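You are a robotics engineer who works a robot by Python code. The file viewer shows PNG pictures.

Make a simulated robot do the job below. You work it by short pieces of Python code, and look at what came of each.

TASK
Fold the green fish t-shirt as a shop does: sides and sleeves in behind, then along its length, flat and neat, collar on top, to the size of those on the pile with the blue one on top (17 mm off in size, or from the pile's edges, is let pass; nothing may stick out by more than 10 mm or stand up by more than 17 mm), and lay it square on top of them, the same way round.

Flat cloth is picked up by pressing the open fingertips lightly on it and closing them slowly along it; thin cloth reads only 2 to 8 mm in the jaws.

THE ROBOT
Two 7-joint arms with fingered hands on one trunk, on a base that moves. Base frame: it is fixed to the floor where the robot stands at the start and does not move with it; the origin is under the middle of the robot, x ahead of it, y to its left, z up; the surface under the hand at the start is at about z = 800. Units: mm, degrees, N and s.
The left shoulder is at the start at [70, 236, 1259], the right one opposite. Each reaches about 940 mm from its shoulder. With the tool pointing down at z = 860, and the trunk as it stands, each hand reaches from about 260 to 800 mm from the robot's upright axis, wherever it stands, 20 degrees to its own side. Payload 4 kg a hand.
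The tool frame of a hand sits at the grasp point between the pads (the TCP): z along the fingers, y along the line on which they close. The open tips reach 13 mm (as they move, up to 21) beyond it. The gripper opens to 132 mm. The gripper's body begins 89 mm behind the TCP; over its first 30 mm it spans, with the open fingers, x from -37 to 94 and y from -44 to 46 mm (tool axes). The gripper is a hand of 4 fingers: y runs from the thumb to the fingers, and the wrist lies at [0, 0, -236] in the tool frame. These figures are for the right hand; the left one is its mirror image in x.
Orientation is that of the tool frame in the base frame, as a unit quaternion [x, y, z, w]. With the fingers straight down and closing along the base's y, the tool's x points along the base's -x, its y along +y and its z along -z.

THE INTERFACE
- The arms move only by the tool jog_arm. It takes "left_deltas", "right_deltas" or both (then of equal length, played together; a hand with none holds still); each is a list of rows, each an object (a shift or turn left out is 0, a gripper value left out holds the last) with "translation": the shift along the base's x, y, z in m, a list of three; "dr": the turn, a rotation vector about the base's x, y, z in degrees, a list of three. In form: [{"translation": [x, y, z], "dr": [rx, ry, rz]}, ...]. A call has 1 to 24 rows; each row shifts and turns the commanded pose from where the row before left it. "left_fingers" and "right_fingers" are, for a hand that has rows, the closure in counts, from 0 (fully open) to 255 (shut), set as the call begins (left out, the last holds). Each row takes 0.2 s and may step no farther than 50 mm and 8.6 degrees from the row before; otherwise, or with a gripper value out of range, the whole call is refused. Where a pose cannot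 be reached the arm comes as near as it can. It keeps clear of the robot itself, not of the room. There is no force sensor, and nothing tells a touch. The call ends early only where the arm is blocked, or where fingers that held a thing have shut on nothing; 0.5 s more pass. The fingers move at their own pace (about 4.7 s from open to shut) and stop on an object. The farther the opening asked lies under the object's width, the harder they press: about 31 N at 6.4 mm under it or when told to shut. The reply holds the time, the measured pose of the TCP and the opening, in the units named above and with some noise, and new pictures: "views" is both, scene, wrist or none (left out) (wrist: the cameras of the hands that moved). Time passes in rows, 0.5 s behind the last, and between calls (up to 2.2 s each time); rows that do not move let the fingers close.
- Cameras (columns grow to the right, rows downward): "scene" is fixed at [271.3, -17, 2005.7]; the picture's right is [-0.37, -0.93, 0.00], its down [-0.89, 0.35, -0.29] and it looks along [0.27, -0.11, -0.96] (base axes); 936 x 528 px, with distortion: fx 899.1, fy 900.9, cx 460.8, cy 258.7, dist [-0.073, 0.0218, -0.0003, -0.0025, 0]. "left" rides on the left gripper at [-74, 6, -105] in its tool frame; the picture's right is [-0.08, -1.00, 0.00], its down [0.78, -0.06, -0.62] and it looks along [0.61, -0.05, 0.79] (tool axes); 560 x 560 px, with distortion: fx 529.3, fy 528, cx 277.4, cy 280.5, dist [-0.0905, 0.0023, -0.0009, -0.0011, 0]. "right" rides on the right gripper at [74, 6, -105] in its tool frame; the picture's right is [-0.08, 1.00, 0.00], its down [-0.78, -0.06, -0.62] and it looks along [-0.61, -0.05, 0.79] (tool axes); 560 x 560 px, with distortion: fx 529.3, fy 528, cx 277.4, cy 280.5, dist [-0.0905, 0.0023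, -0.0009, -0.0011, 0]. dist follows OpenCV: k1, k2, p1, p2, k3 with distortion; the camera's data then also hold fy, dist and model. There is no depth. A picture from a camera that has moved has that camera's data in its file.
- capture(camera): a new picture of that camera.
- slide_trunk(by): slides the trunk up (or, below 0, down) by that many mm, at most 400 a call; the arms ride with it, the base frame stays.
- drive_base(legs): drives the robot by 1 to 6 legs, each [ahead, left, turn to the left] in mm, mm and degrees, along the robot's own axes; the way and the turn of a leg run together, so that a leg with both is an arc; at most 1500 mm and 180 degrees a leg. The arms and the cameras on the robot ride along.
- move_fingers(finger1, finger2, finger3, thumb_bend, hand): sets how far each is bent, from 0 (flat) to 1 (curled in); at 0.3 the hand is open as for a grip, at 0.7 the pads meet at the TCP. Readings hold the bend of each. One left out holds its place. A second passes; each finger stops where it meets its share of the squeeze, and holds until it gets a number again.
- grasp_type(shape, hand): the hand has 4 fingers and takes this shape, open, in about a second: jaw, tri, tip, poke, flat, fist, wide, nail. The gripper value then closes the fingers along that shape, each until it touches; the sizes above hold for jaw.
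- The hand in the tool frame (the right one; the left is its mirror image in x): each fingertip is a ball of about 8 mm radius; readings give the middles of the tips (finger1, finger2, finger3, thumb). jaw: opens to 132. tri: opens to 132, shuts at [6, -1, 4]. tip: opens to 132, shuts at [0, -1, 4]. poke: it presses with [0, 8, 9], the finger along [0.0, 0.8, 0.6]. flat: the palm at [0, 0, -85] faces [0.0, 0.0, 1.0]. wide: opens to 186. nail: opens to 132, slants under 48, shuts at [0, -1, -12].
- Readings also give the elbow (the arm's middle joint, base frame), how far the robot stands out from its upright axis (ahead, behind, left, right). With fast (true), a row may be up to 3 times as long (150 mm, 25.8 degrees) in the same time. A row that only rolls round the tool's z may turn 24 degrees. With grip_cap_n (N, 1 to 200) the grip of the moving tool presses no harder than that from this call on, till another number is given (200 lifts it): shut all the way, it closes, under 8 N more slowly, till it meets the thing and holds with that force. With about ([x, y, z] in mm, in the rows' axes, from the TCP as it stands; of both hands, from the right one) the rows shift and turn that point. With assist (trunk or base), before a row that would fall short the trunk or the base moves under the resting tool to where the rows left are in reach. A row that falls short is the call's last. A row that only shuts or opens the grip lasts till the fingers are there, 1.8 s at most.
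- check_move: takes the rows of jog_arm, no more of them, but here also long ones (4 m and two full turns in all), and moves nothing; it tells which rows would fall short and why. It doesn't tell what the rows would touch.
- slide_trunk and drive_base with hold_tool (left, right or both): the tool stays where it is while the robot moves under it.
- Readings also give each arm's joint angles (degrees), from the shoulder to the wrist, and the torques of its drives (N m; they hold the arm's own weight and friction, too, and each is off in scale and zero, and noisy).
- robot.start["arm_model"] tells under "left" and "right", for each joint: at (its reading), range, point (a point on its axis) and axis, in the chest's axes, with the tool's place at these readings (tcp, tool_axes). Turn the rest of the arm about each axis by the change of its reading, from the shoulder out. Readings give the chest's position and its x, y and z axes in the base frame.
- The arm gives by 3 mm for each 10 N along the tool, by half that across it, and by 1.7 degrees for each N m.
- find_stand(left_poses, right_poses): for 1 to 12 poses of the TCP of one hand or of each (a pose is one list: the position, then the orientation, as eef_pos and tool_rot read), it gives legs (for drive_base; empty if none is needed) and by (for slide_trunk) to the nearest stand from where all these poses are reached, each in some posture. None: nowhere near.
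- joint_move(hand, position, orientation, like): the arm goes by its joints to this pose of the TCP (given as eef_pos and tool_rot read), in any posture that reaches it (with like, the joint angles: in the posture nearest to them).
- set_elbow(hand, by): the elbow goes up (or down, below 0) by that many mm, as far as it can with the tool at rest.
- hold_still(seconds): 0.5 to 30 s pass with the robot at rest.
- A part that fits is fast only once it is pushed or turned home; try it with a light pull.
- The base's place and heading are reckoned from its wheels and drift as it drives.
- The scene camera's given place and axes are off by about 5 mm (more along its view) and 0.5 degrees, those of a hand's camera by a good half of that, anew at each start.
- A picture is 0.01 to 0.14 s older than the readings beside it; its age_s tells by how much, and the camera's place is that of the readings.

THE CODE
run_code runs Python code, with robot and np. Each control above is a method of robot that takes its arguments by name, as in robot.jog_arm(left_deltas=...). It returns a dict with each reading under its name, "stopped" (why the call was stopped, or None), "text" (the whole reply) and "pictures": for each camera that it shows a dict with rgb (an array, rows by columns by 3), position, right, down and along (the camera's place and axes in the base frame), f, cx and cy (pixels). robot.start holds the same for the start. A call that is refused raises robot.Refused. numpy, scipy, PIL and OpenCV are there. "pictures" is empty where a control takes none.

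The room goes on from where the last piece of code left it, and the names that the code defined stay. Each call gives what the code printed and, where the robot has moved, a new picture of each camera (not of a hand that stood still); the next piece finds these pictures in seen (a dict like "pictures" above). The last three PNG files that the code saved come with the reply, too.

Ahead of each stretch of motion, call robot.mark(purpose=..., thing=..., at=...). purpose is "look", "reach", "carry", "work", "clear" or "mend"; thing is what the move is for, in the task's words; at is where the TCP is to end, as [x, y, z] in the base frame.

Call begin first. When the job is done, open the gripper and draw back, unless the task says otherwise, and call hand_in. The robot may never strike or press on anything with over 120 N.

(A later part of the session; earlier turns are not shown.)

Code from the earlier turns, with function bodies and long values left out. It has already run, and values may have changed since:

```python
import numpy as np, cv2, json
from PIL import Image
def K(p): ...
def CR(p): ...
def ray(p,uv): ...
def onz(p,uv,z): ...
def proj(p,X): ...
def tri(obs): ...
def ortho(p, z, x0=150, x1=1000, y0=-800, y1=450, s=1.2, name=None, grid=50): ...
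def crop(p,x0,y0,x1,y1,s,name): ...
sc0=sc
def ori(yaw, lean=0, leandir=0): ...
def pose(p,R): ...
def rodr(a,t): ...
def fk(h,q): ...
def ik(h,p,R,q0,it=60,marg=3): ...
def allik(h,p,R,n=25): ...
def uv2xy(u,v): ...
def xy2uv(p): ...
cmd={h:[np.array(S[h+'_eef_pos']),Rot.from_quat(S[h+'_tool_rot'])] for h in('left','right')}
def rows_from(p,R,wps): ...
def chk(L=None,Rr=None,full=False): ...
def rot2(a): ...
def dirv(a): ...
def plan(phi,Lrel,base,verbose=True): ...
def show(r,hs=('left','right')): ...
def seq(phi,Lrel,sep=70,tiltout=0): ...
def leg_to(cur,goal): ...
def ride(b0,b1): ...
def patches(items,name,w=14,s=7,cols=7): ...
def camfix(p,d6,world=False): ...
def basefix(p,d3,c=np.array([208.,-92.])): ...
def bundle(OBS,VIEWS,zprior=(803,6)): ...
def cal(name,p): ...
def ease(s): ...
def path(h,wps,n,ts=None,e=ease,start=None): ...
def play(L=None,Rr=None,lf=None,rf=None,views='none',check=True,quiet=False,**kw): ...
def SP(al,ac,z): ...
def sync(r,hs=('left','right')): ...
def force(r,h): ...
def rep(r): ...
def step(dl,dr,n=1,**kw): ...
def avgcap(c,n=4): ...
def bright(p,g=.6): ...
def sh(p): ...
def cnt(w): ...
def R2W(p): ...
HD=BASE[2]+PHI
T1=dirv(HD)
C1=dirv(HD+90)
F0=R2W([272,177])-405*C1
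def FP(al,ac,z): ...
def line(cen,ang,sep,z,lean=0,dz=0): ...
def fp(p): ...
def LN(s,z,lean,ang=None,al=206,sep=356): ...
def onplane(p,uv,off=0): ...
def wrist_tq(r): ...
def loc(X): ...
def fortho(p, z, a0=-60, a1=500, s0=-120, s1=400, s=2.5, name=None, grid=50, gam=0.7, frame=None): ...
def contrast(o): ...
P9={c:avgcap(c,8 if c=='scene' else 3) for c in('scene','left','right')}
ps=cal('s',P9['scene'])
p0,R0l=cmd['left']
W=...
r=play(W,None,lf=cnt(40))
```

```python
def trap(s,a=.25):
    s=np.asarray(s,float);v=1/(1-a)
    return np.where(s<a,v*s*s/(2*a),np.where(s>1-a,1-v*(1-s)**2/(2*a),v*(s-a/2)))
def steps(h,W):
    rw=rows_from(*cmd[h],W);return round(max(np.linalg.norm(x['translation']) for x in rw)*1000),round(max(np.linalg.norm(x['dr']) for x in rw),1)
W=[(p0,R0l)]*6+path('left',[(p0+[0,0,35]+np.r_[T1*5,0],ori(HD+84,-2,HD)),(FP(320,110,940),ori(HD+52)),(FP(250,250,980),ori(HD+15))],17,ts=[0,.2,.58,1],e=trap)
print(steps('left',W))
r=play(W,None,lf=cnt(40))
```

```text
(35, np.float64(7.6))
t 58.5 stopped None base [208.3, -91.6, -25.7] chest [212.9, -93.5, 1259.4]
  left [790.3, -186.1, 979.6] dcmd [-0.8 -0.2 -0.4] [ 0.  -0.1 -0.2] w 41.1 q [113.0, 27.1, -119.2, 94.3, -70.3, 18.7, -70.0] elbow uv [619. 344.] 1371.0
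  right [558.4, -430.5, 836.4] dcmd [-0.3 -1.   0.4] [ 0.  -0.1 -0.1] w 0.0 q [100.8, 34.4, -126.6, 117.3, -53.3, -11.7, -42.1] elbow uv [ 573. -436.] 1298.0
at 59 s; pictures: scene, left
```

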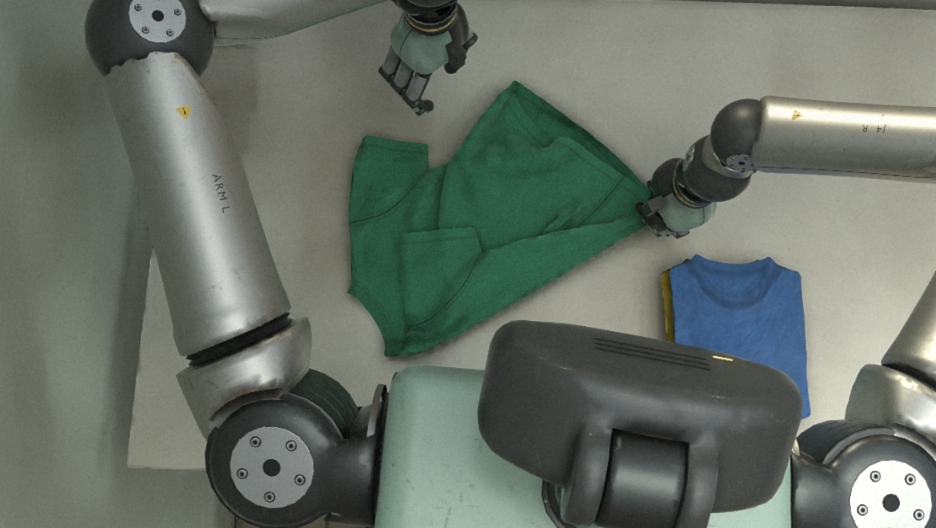

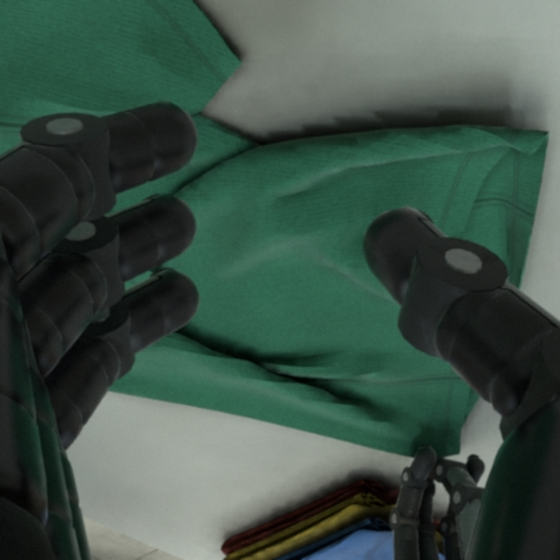

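```python
P10={c:avgcap(c,8 if c=='scene' else 3) for c in('scene','left')}
ps=cal('s',P10['scene']);pl=cal('l',P10['left'])
Image.fromarray(contrast(fortho(ps,808,s0=-80,s1=340,s=2.8))).save('a.png')
crop(bright(P10['left']),200,440,500,560,5,'b.png')
Image.fromarray(contrast(bright(P10['left'])['rgb'])).resize((1120,1120),Image.BICUBIC).save('c.png')
```

```text
at 59 s; pictures: a.png, b.png, c.png
```

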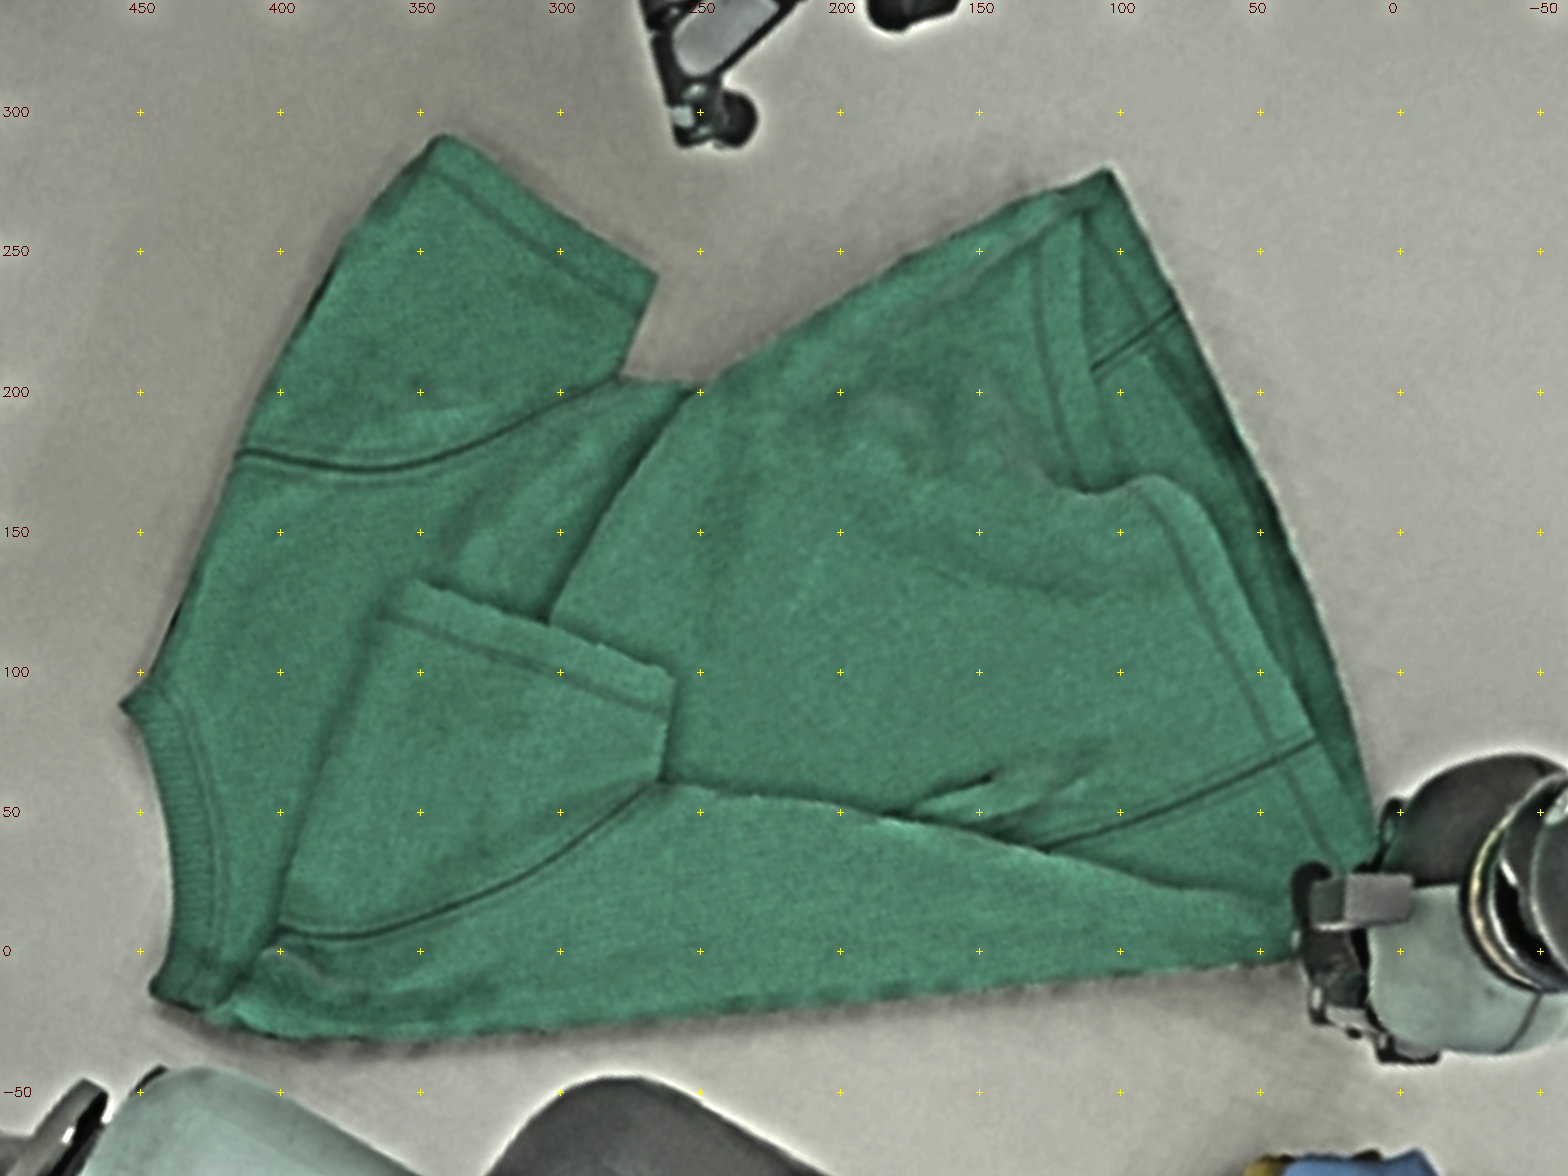

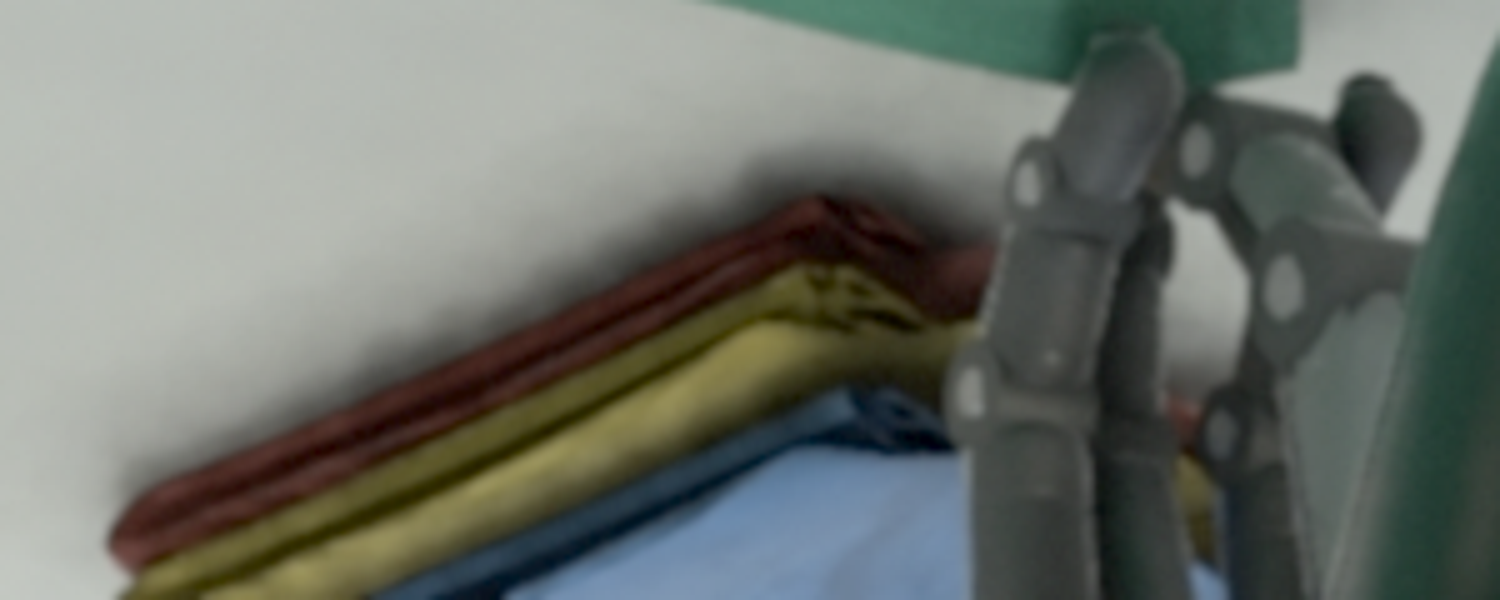

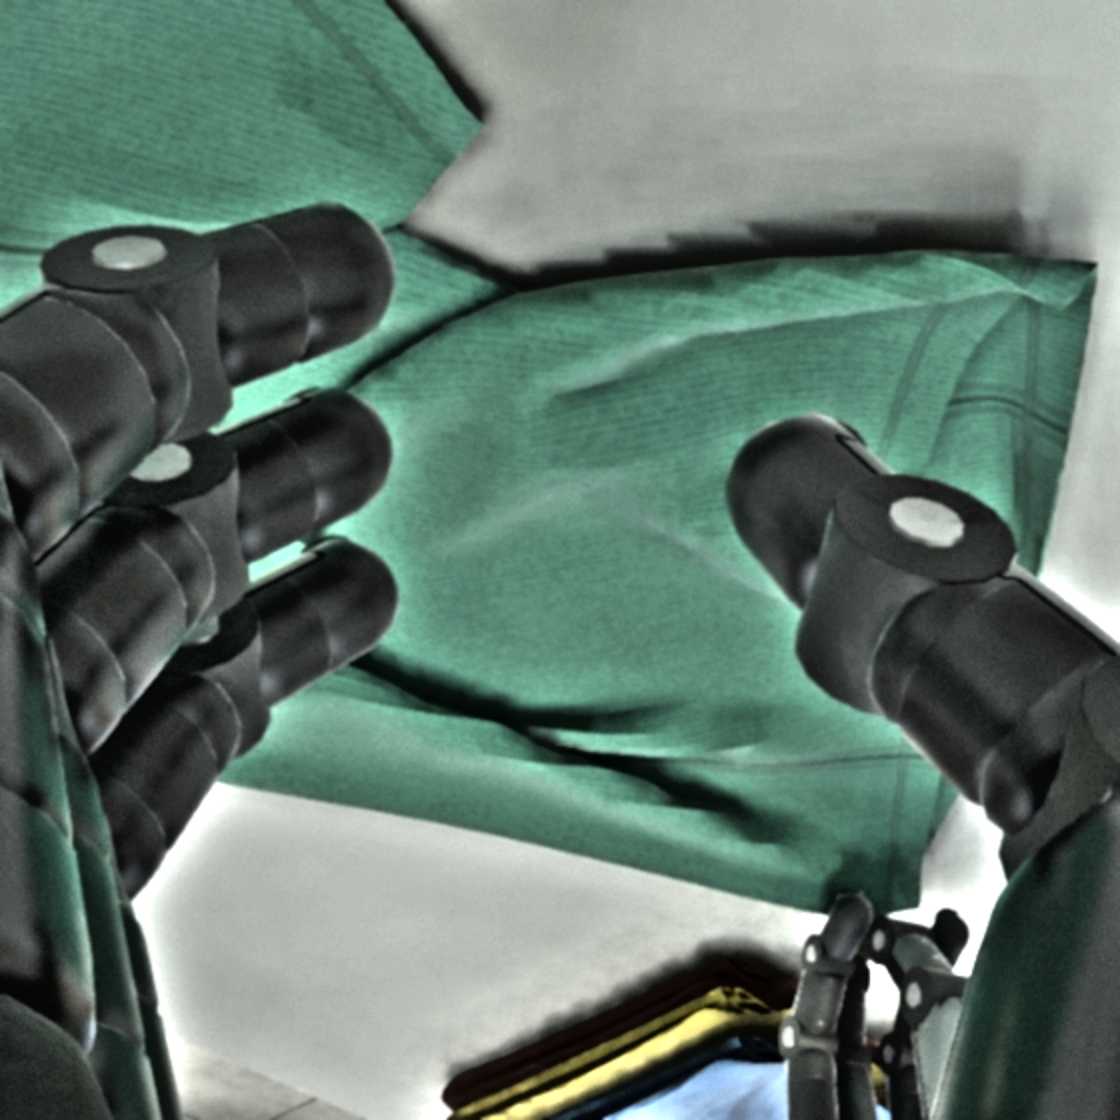

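```python
print('blue tl',tri([(cal('s',sc0),(669.2,270.2)),(pl,(357.6,529.2))]))
print('red bottom',onz(pl,(364,479),803),xy2uv(onz(pl,(364,479),803)))
def chk2(L,Rr): return chk(L,Rr).replace('; with assist the robot looks for a place from which the rows are in reach','').replace(' (1 is at the shoulder)','')
Y1=HD+90
def pair(s,h,le,dl=43,al=(336,12),leR=None,dzl=None):
    # s,h of the right pinch; the left is dl farther along the cloth
    return (FP(al[0],s,818+h+dl),ori(Y1,le,HD)),(FP(al[1],s,818+h),ori(Y1,le if leR is None else leR,HD))
G=[(FP(341,240,820),ori(Y1)),(FP(90,223,817),ori(Y1+25))]
up=(FP(27,10,900),ori(Y1))
for s0,le in[(-130,-30),(-130,-45),(-90,-30),(-60,-20),(-60,-35),(-30,-20)]:
    a=pair(80,230,-10);b=pair(s0,410,le);c=pair(s0+220,190,-5);d=pair(s0+420,30,15)
    print(s0,le,chk2([G[0],a[0],b[0],c[0],d[0]],[G[1],a[1],b[1],c[1],d[1]])[:420])
for s in(-145,-115,-85,-55):
    print(s,chk2([(FP(320,50,900),ori(Y1)),(FP(320,s,818),ori(Y1))],None)[:200])
```

```text
blue tl (array([ 472.31681094, -401.15329013,  860.80334534]), [np.float64(1.1589136878947155), np.float64(1.1589136878946018)])
red bottom [ 465.36658641 -418.08733035  803.        ] [ 589.9377589  -208.17424472]
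-130 -30 right hand would fall short: row 3 (row 3: joint 3, 5 at its end; short by 6.0 mm and 1.0 degrees; another posture of the arm reaches the last pose)
-130 -45 right hand would fall short: row 3, 4 (row 3: joint 3, 5 at its end; short by 97.0 mm and 13.0 degrees; another posture of the arm reaches the last pose)
-90 -30 right hand would fall short: row 3 (row 3: joint 3, 5 at its end; short by 24.0 mm and 2.0 degrees; another posture of the arm reaches the last pose)
-60 -20 right hand would fall short: row 5 (row 5: joint 3 at its end; short by 45.0 mm and 3.0 degrees; the last pose is in reach with the trunk moved by -50.0 mm)
-60 -35 right hand would fall short: row 3, 4, 5 (row 3: joint 3, 5 at its end; short by 66.0 mm and 7.0 degrees; the last pose is in reach with the trunk moved by -50.0 mm)
-30 -20 right hand would fall short: row 5 (row 5: joint 3 at its end; short by 109.0 mm and 8.0 degrees; no clear posture reaches the last pose from here; it does with the base 100.0 mm ahead and 0.0 to the left)
-145 every row is in reach
-115 every row is in reach
-85 every row is in reach
-55 every row is in reach
at 59 s; pictures: scene
```

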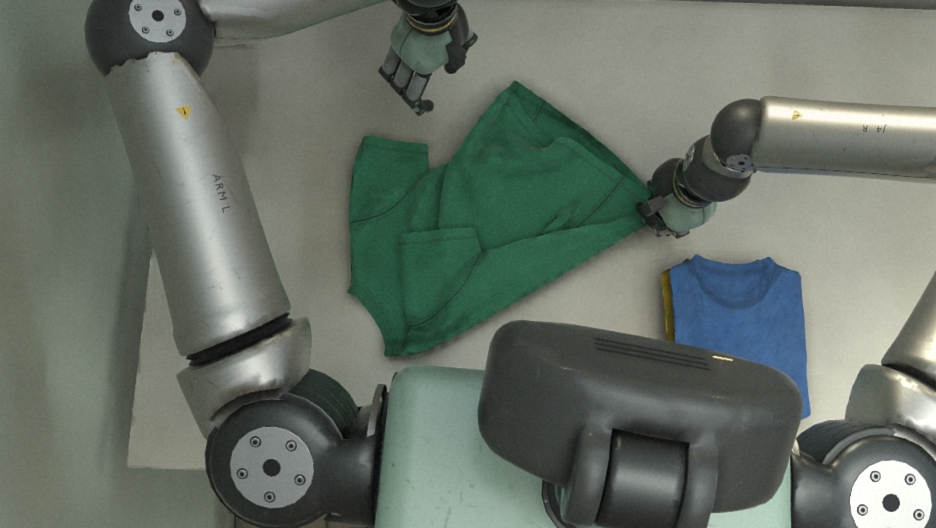

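```python
for D,da in[(70,0),(55,10),(45,20),(60,20)]:
    s0=D-200;al=(336+da,12+da)
    a=pair(80,230,-10,al=al);b=pair(s0,410,-30,al=al,leR=-18);c=pair(s0+220,190,-5,al=al);d=pair(D+225,35,15,al=al)
    L=[G[0],a[0],b[0],c[0],d[0],(FP(336+da,D+70,825),ori(Y1)),(FP(336+da,D-135,818),ori(Y1)),(FP(336+da,D+110,825),ori(Y1)),(FP(35+da,D+160,822),ori(HD)),(FP(385+da,D+160,830),ori(HD))]
    Rr=[G[1],a[1],b[1],c[1],d[1],(FP(12+da,D+120,825),ori(Y1)),(FP(20+da,D-45,818),ori(Y1)),(FP(20+da,D+50,825),ori(Y1)),(FP(35+da,D+18,822),ori(HD)),(FP(385+da,D+18,830),ori(HD))]
    print(D,da,chk2(L,Rr)[:400],[xy2uv(FP(da,s0+103-k,0)).round(0).tolist() for k in(0,30,60)])
pile={k:onz(cal('s',sc0),(640+a/5-.4,235+b/5-.4),z) for k,(a,b,z) in dict(tl=(148,178,860),cl=(283,95,862),cr=(645,110,862),tr=(803,192,860),br=(853,915,855),bl=(195,890,855),bm=(520,928,855),cm=(460,145,862)).items()}
print({k:xy2uv(v).round(0).tolist() for k,v in pile.items()})
```

```text
70 0 left hand would fall short: row 9 (row 9: the arm would meet the other arm; short by 15.0 mm and 4.0 degrees; another posture of the arm reaches the last pose) | right hand would fall short: row 10 (row 10: the arm would meet the other arm; short by 328.0 mm and 0.0 degrees; another posture of the arm reaches the last pose) [[667.0, -217.0], [641.0, -231.0], [614.0, -244.0]]
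55 10 left hand would fall short: row 3, 9 (row 3: the arm would meet the robot's body; short by 23.0 mm and 2.0 degrees; another posture of the arm reaches the last pose) | right hand would fall short: row 10 (row 10: the arm would meet the other arm; short by 299.0 mm and 0.0 degrees; another posture of the arm reaches the last pose) [[650.0, -215.0], [623.0, -228.0], [596.0, -242.0]]
45 20 left hand would fall short: row 3, 4, 9 (row 3: the arm would meet the robot's body; short by 43.0 mm and 3.0 degrees; another posture of the arm reaches the last pose) | right hand would fall short: row 10 (row 10: the arm would meet the other arm; short by 299.0 mm and 0.0 degrees; the last pose is in reach with the trunk moved by -50.0 mm) [[636.0, -210.0], [609.0, -224.0], [583.0, -238.0]]
60 20 left hand would fall short: row 3, 9 (row 3: the arm would meet the robot's body; short by 24.0 mm and 2.0 degrees; another posture of the arm reaches the last pose) | right hand would fall short: row 10 (row 10: the arm would meet the other arm; short by 328.0 mm and 0.0 degrees; no clear posture reaches the last pose from here; it does with the base 71.0 mm ahead and 71.0 to the left; it does wi [[650.0, -204.0], [623.0, -217.0], [596.0, -231.0]]
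{'tl': [591.0, -191.0], 'cl': [614.0, -228.0], 'cr': [613.0, -327.0], 'tr': [591.0, -369.0], 'br': [399.0, -369.0], 'bl': [403.0, -197.0], 'bm': [395.0, -281.0], 'cm': [602.0, -276.0]}
at 59 s; pictures: scene
```

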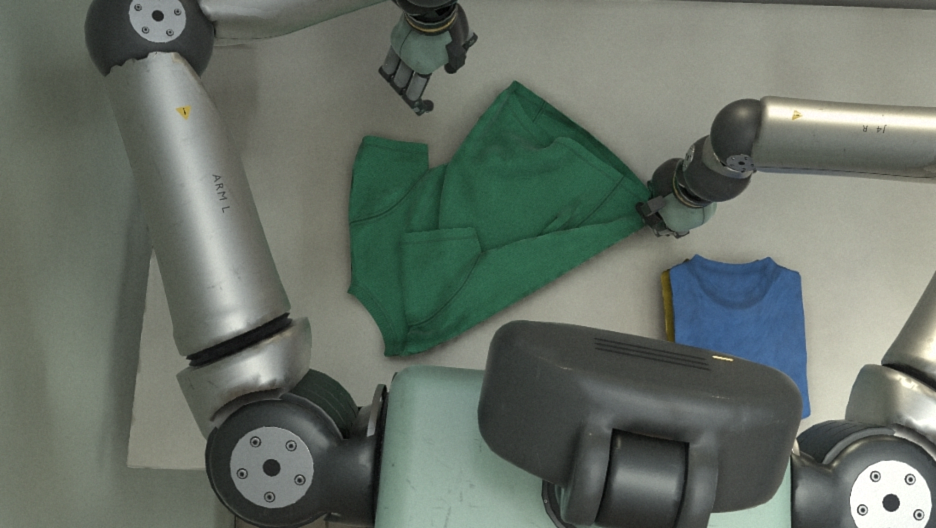

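```python
pR0,RR0=cmd['right']
YR=Y1+25
WR=[(pR0,RR0)]*4+path('right',[(pR0+[0,0,45]+np.r_[T1*10,0],ori(Y1+2,4,HD)),(FP(65,130,905),ori(Y1+15)),(FP(90,223,880),ori(YR))],13,ts=[0,.25,.62,1],e=trap)
WL=path('left',[(FP(341,240,865),ori(Y1))],17,e=trap)
print(steps('left',WL),steps('right',WR))
robot.mark(purpose='mend',thing='green fish t-shirt',at=FP(90,223,817).tolist())
r=play(WL,WR,lf=cnt(60),rf=cnt(62))
```

```text
(12, np.float64(5.9)) (44, np.float64(4.4))
t 62.4 stopped None base [208.3, -91.6, -25.7] chest [214.1, -92.2, 1258.6]
  left [773.5, -95.0, 864.6] dcmd [-0.8  0.9 -0.4] [-0.2 -0.  -0.1] w 58.9 q [98.3, 42.1, -116.5, 103.4, -68.1, 1.0, -0.1] elbow uv [597. 424.] 1284.9
  right [776.9, -348.0, 880.1] dcmd [ 0.8 -0.5  0.1] [-0.3 -0.2 -0.2] w 62.2 q [98.1, -6.4, -124.6, 56.7, -63.2, 25.1, -77.9] elbow uv [ 629. -198.] 1290.0
at 62 s; pictures: scene, right, left
```

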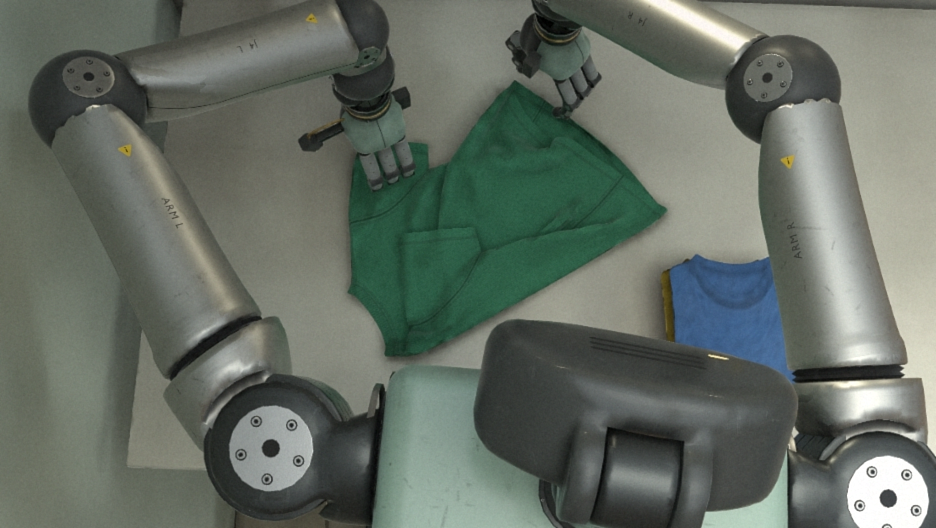

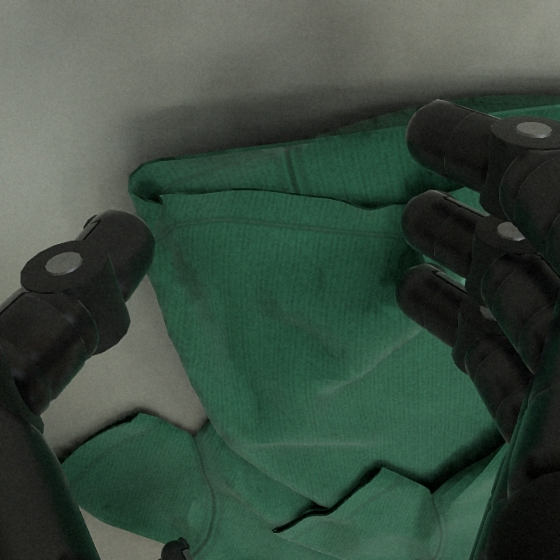

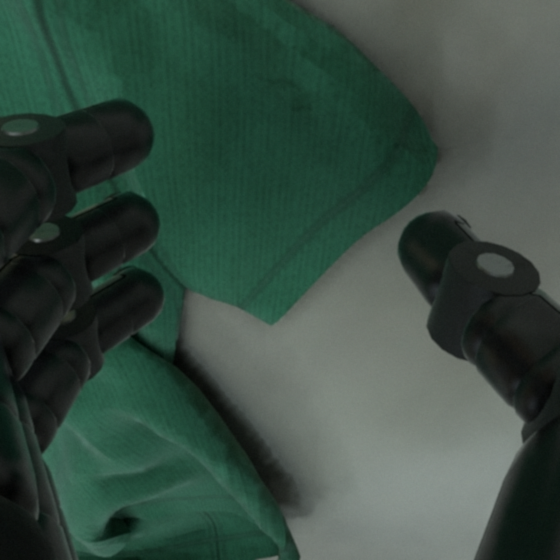

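```python
P11={c:avgcap(c,8 if c=='scene' else 3) for c in('scene','left','right')}
ps=cal('s',P11['scene']);pl=cal('l',P11['left']);pr=cal('r',P11['right']);ps10=cal('s',P10['scene']);pl10=cal('l',P10['left'])
def ccrop(p,x0,y0,x1,y1,s,name,g=.65):
    im=np.array(Image.fromarray(bright(p,g)['rgb'][y0:y1,x0:x1]).resize((int((x1-x0)*s),int((y1-y0)*s)),Image.BICUBIC))
    gg=im[...,1].astype(float);b=cv2.GaussianBlur(gg,(0,0),6*s);k=np.clip(1+1.5*(gg-b)/(b+10),0.3,2);im=np.clip(im*k[...,None],0,255).astype(np.uint8)
    st=10 if s>=5 else 20
    for x in range((x0//st+1)*st,x1,st): cv2.putText(im,str(x),(int((x-x0+.5)*s)-10,10),0,.35,(255,0,0),1);cv2.line(im,(int((x-x0+.5)*s),12),(int((x-x0+.5)*s),20),(255,0,0),1)
    for y in range((y0//st+1)*st,y1,st): cv2.putText(im,str(y),(0,int((y-y0+.5)*s)+4),0,.35,(255,0,0),1);cv2.line(im,(24,int((y-y0+.5)*s)),(32,int((y-y0+.5)*s)),(255,0,0),1)
    Image.fromarray(im).save(name)
ccrop(P11['right'],110,70,560,270,3.4,'a.png');ccrop(P10['scene'],490,70,640,200,8,'b.png');ccrop(P10['left'],420,110,560,300,5,'c.png')
```

```text
at 62 s; pictures: a.png, b.png, c.png
```

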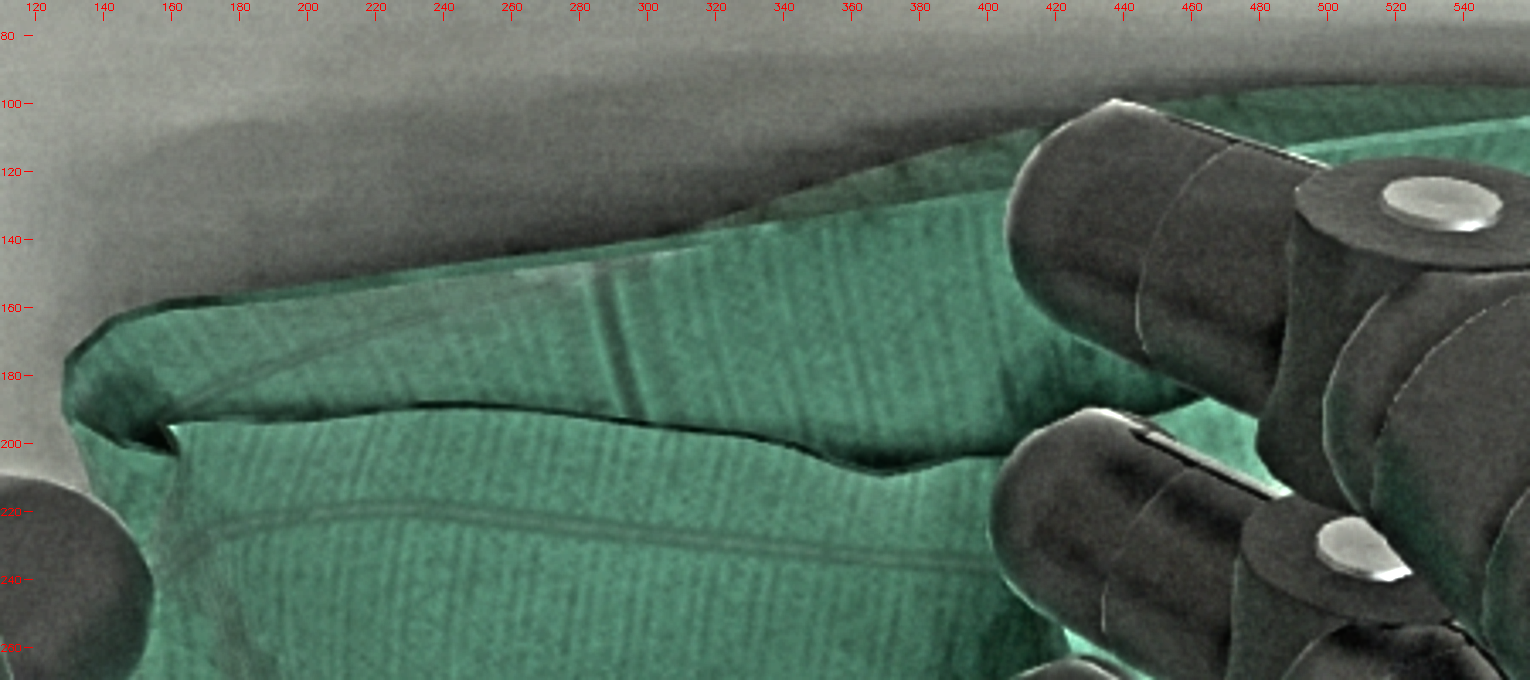

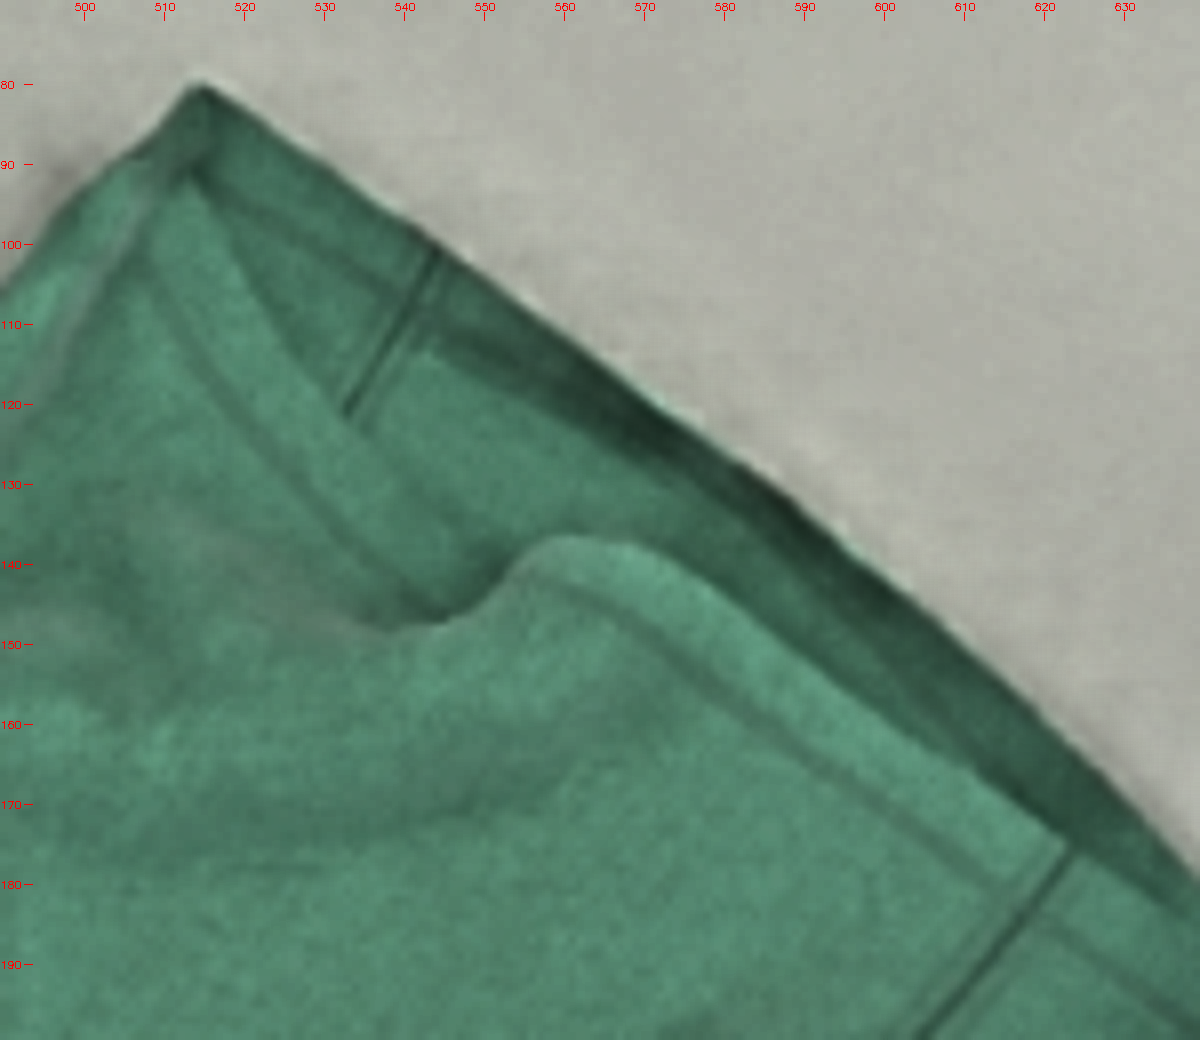

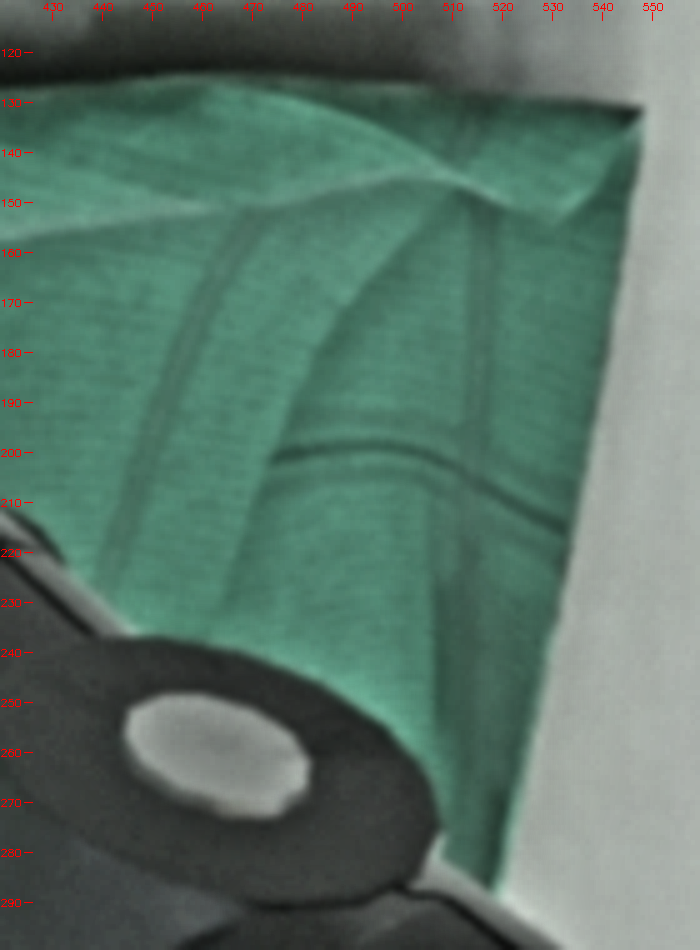

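```python
def T3(obs):
    X,e=tri(obs);return fp(X).tolist(),round(X[2],1),np.round(e,1).tolist()
print('seam top',T3([(ps10,(544,100.5)),(pl10,(533,215)),(pr,(283,143))]),T3([(pl10,(533,215)),(pr,(283,143))]),T3([(ps10,(544,100.5)),(pl10,(533,215))]))
print('seam stitch',T3([(ps10,(540,107.5)),(pl10,(514.5,206))]))
print('seam inner',T3([(ps10,(532.7,121)),(pl10,(474,201))]))
print('corner',T3([(ps10,(514.5,80)),(pl10,(548,131)),(pr,(140,165))]))
print('notch',T3([(ps10,(513,91)),(pr,(160,196))]))
print('sleeve corner',fp(onz(pl,(439,155),806)),fp(onz(pl,(273,324),806)),fp(onz(pl,(185,288),806)),fp(onz(pl,(290,0),806)))
d=np.abs(P11['scene']['rgb'].astype(int)-P10['scene']['rgb']).sum(2);print(d[80:130,490:530].mean())
Image.fromarray(contrast(fortho(ps,808,s0=-80,s1=340,s=2.5))).save('a.png')
```

```text
seam top ([86.2, 223.1], np.float64(827.5), [0.5, 2.0, 2.1]) ([86.6, 223.2], np.float64(827.4), [2.0, 2.0]) ([87.0, 221.9], np.float64(829.1), [0.8, 0.8])
seam stitch ([93.6, 219.0], np.float64(818.1), [0.4, 0.4])
seam inner ([110.1, 208.9], np.float64(805.6), [1.0, 1.0])
corner ([109.9, 267.9], np.float64(829.3), [2.0, 1.1, 1.4])
notch ([119.5, 257.6], np.float64(825.6), [1.0, 1.0])
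sleeve corner [342.  292.4] [262.5 243.1] [279.1 207.3] [384.8 239.3]
26.382
at 62 s; pictures: a.png
```

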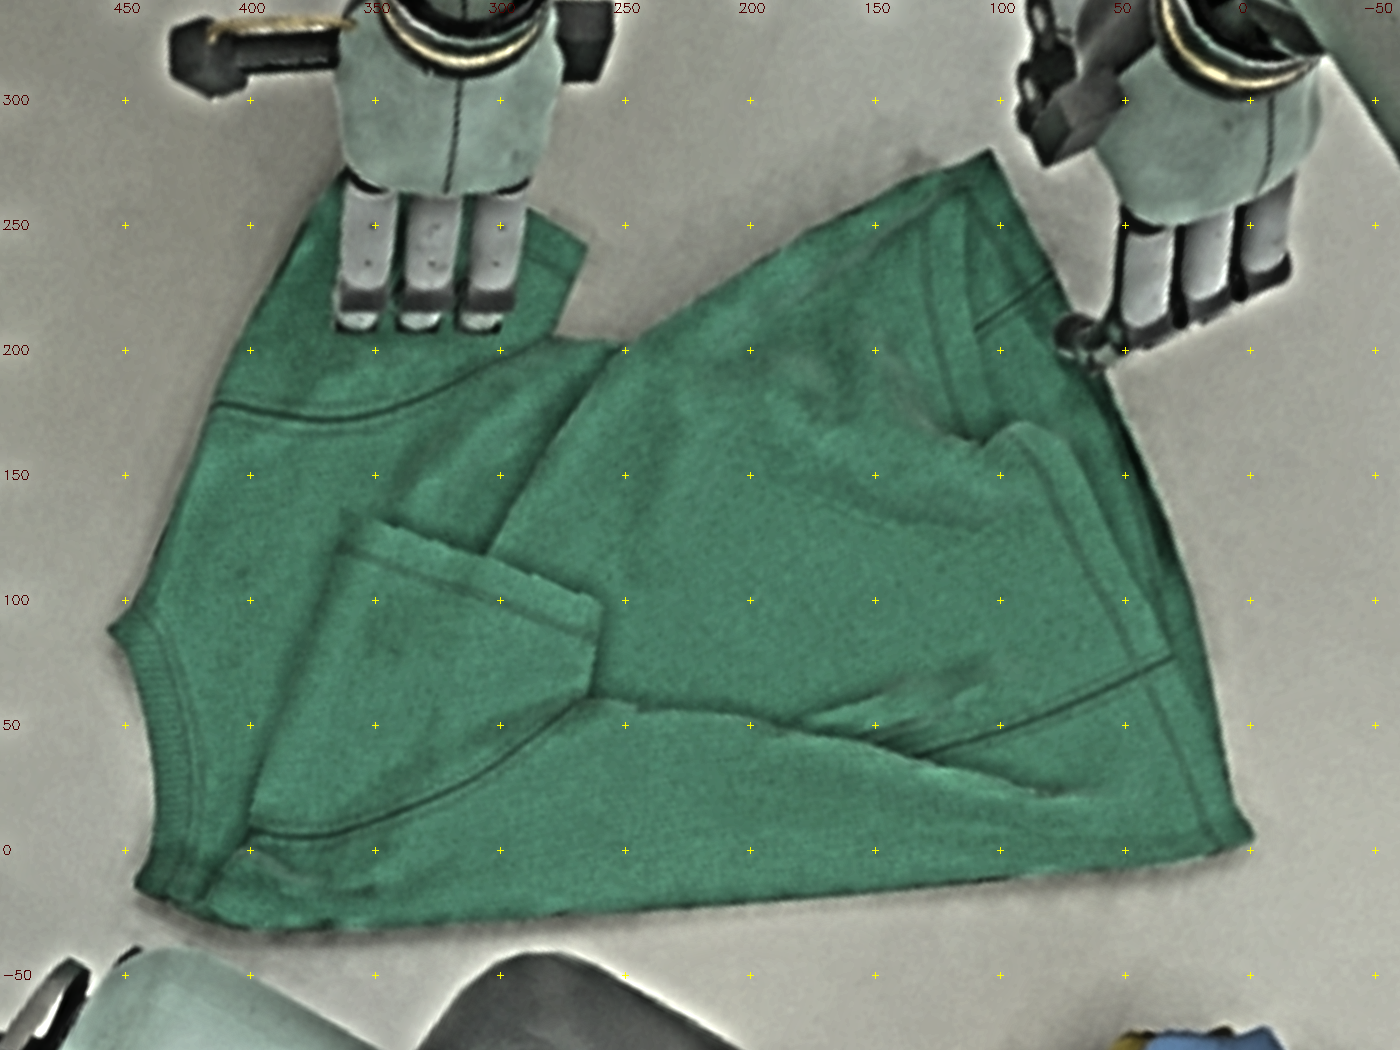

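```python
robot.mark(purpose='mend',thing='green fish t-shirt',at=FP(86,223,817).tolist())
r=robot.grasp_type(shape='tip',hand='right');print(r['right_fingertips'],r['right_gripper_width'])
YR=HD+30
WR=path('right',[(FP(86,223,852),ori(YR))],18,e=trap)
WL=path('left',[(FP(344,242,826),ori(Y1))],18,e=trap)
print(steps('right',WR))
r=play(WL,WR,rf=cnt(22));print(r['right_fingertips'],r['right_bend'])
```

```text
[[23.3, 95.4, -6.5], [-0.2, 72.6, 5.8], [-23.2, 96.1, -7.3], [-0.3, -73.0, 5.4]] 131.5
(2, np.float64(6.3))
t 67.8 stopped None base [208.3, -91.6, -25.7] chest [214.0, -92.2, 1260.9]
  left [775.1, -92.0, 825.8] dcmd [-0.9  0.7 -0.2] [-0.2 -0.  -0.1] w 58.9 q [93.7, 41.3, -117.8, 100.1, -64.4, -1.9, -2.4] elbow uv [601. 420.] 1265.0
  right [777.0, -351.8, 852.4] dcmd [ 0.6 -0.4  0.4] [-0.3  0.3  0.1] w 22.7 q [87.7, -6.1, -109.7, 45.7, -74.4, 11.5, -6.3] elbow uv [ 629. -196.] 1236.9
[[23.2, 102.1, -12.2], [-0.7, 18.2, 5.2], [-23.0, 101.2, -10.1], [0.1, -21.1, 3.3]] [0.01, 0.63, 0.02, 0.63]
at 68 s; pictures: scene, right, left
```

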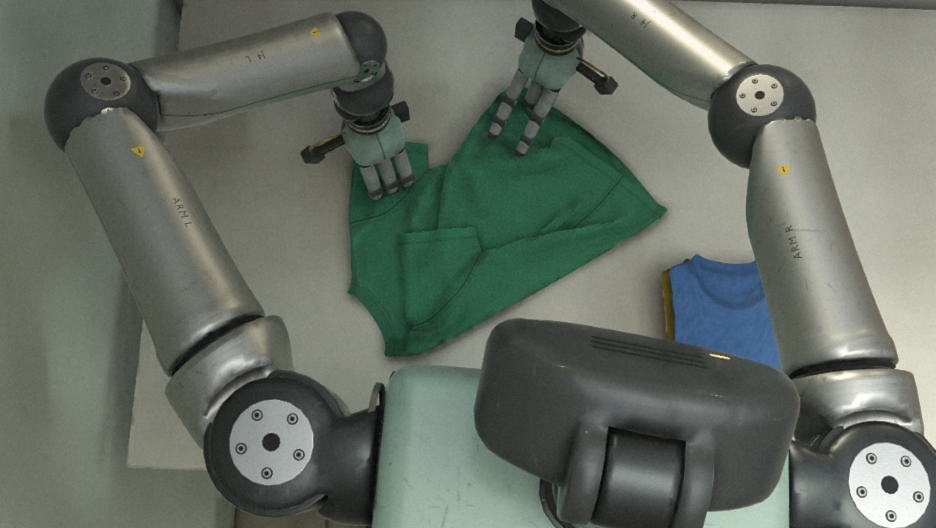

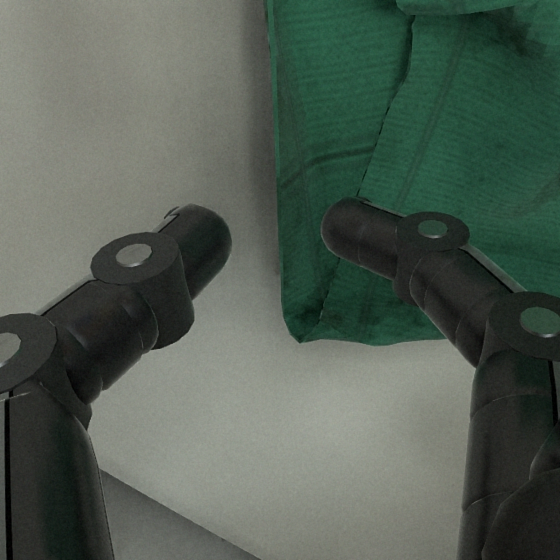

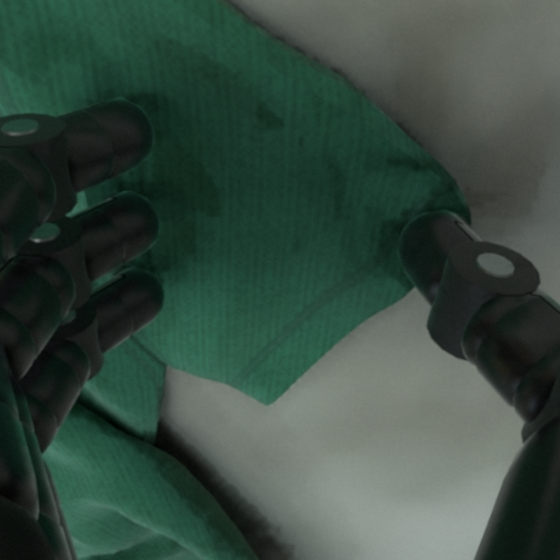

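```python
pr=cal('r',seen['right'])
print('rim',fp(onz(pr,(277,187),827.5)),'foot',fp(onz(pr,(320,160),807)),'top layer edge',fp(onz(pr,(377,148),812)),fp(onz(pr,(377,148),820)))
r=play(path('left',[(FP(344,242,817.5),ori(Y1))],4),path('right',[(FP(86.5,222.5,817),ori(YR))],4),views='wrist',quiet=True);rep(r)
Image.fromarray(np.hstack([bright(r['pictures'][c])['rgb'] for c in('left','right')])).save('a.png')
```

```text
rim [ 82.7 222.9] foot [ 95.4 218.2] top layer edge [107.6 205.3] [104.6 202.8]
 l cmd 817.5 dz 2.4 tipz 4.5 w 59.4 tq [18.42 -0.07  7.12 -0.09  0.16] | r cmd 817.0 dz 0.2 tipz -3.4 w 22.7 tq [19.93  0.7   5.48 -3.76  0.35] |
at 69 s; pictures: scene, right, left, a.png
```

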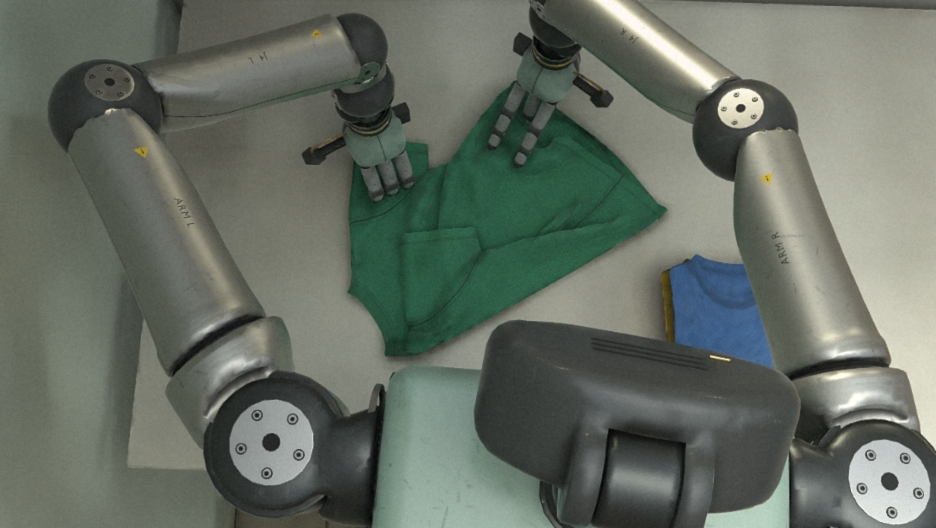

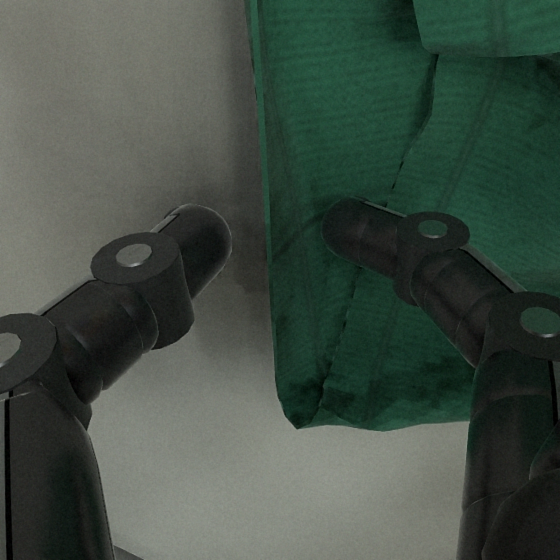

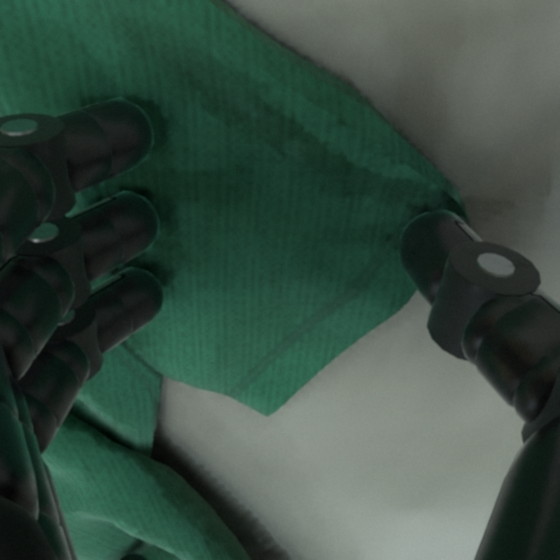

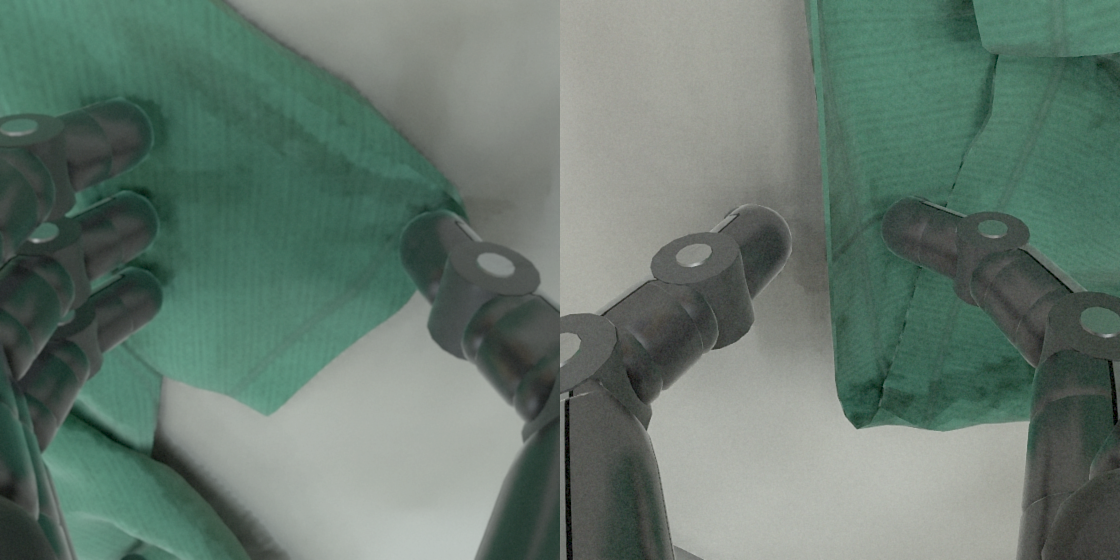

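```python
r=step([0,0,0],[0,0,-1.5],n=13,lf=255,rf=255,grip_cap_n=15);rep(r);print(r['left_fingertips'],r['right_fingertips'])
```

```text
l cmd 817.5 dz 2.9 tipz 3.2 w 0.0 tq [16.55  0.15  5.96  0.94 -0.06] | r cmd 815.5 dz 1.4 tipz 4.5 w 0.0 tq [19.55  0.68  5.36 -3.41  0.4 ] |
[[-22.6, -4.8, 1.7], [0.1, 5.0, 6.4], [22.1, -3.6, 2.1], [-0.6, -12.6, 2.7]] [[22.7, 78.4, 4.1], [0.3, 7.2, 7.0], [-23.3, 77.1, 3.6], [0.3, -6.4, 3.4]]
at 75 s; pictures: scene, right, left
```

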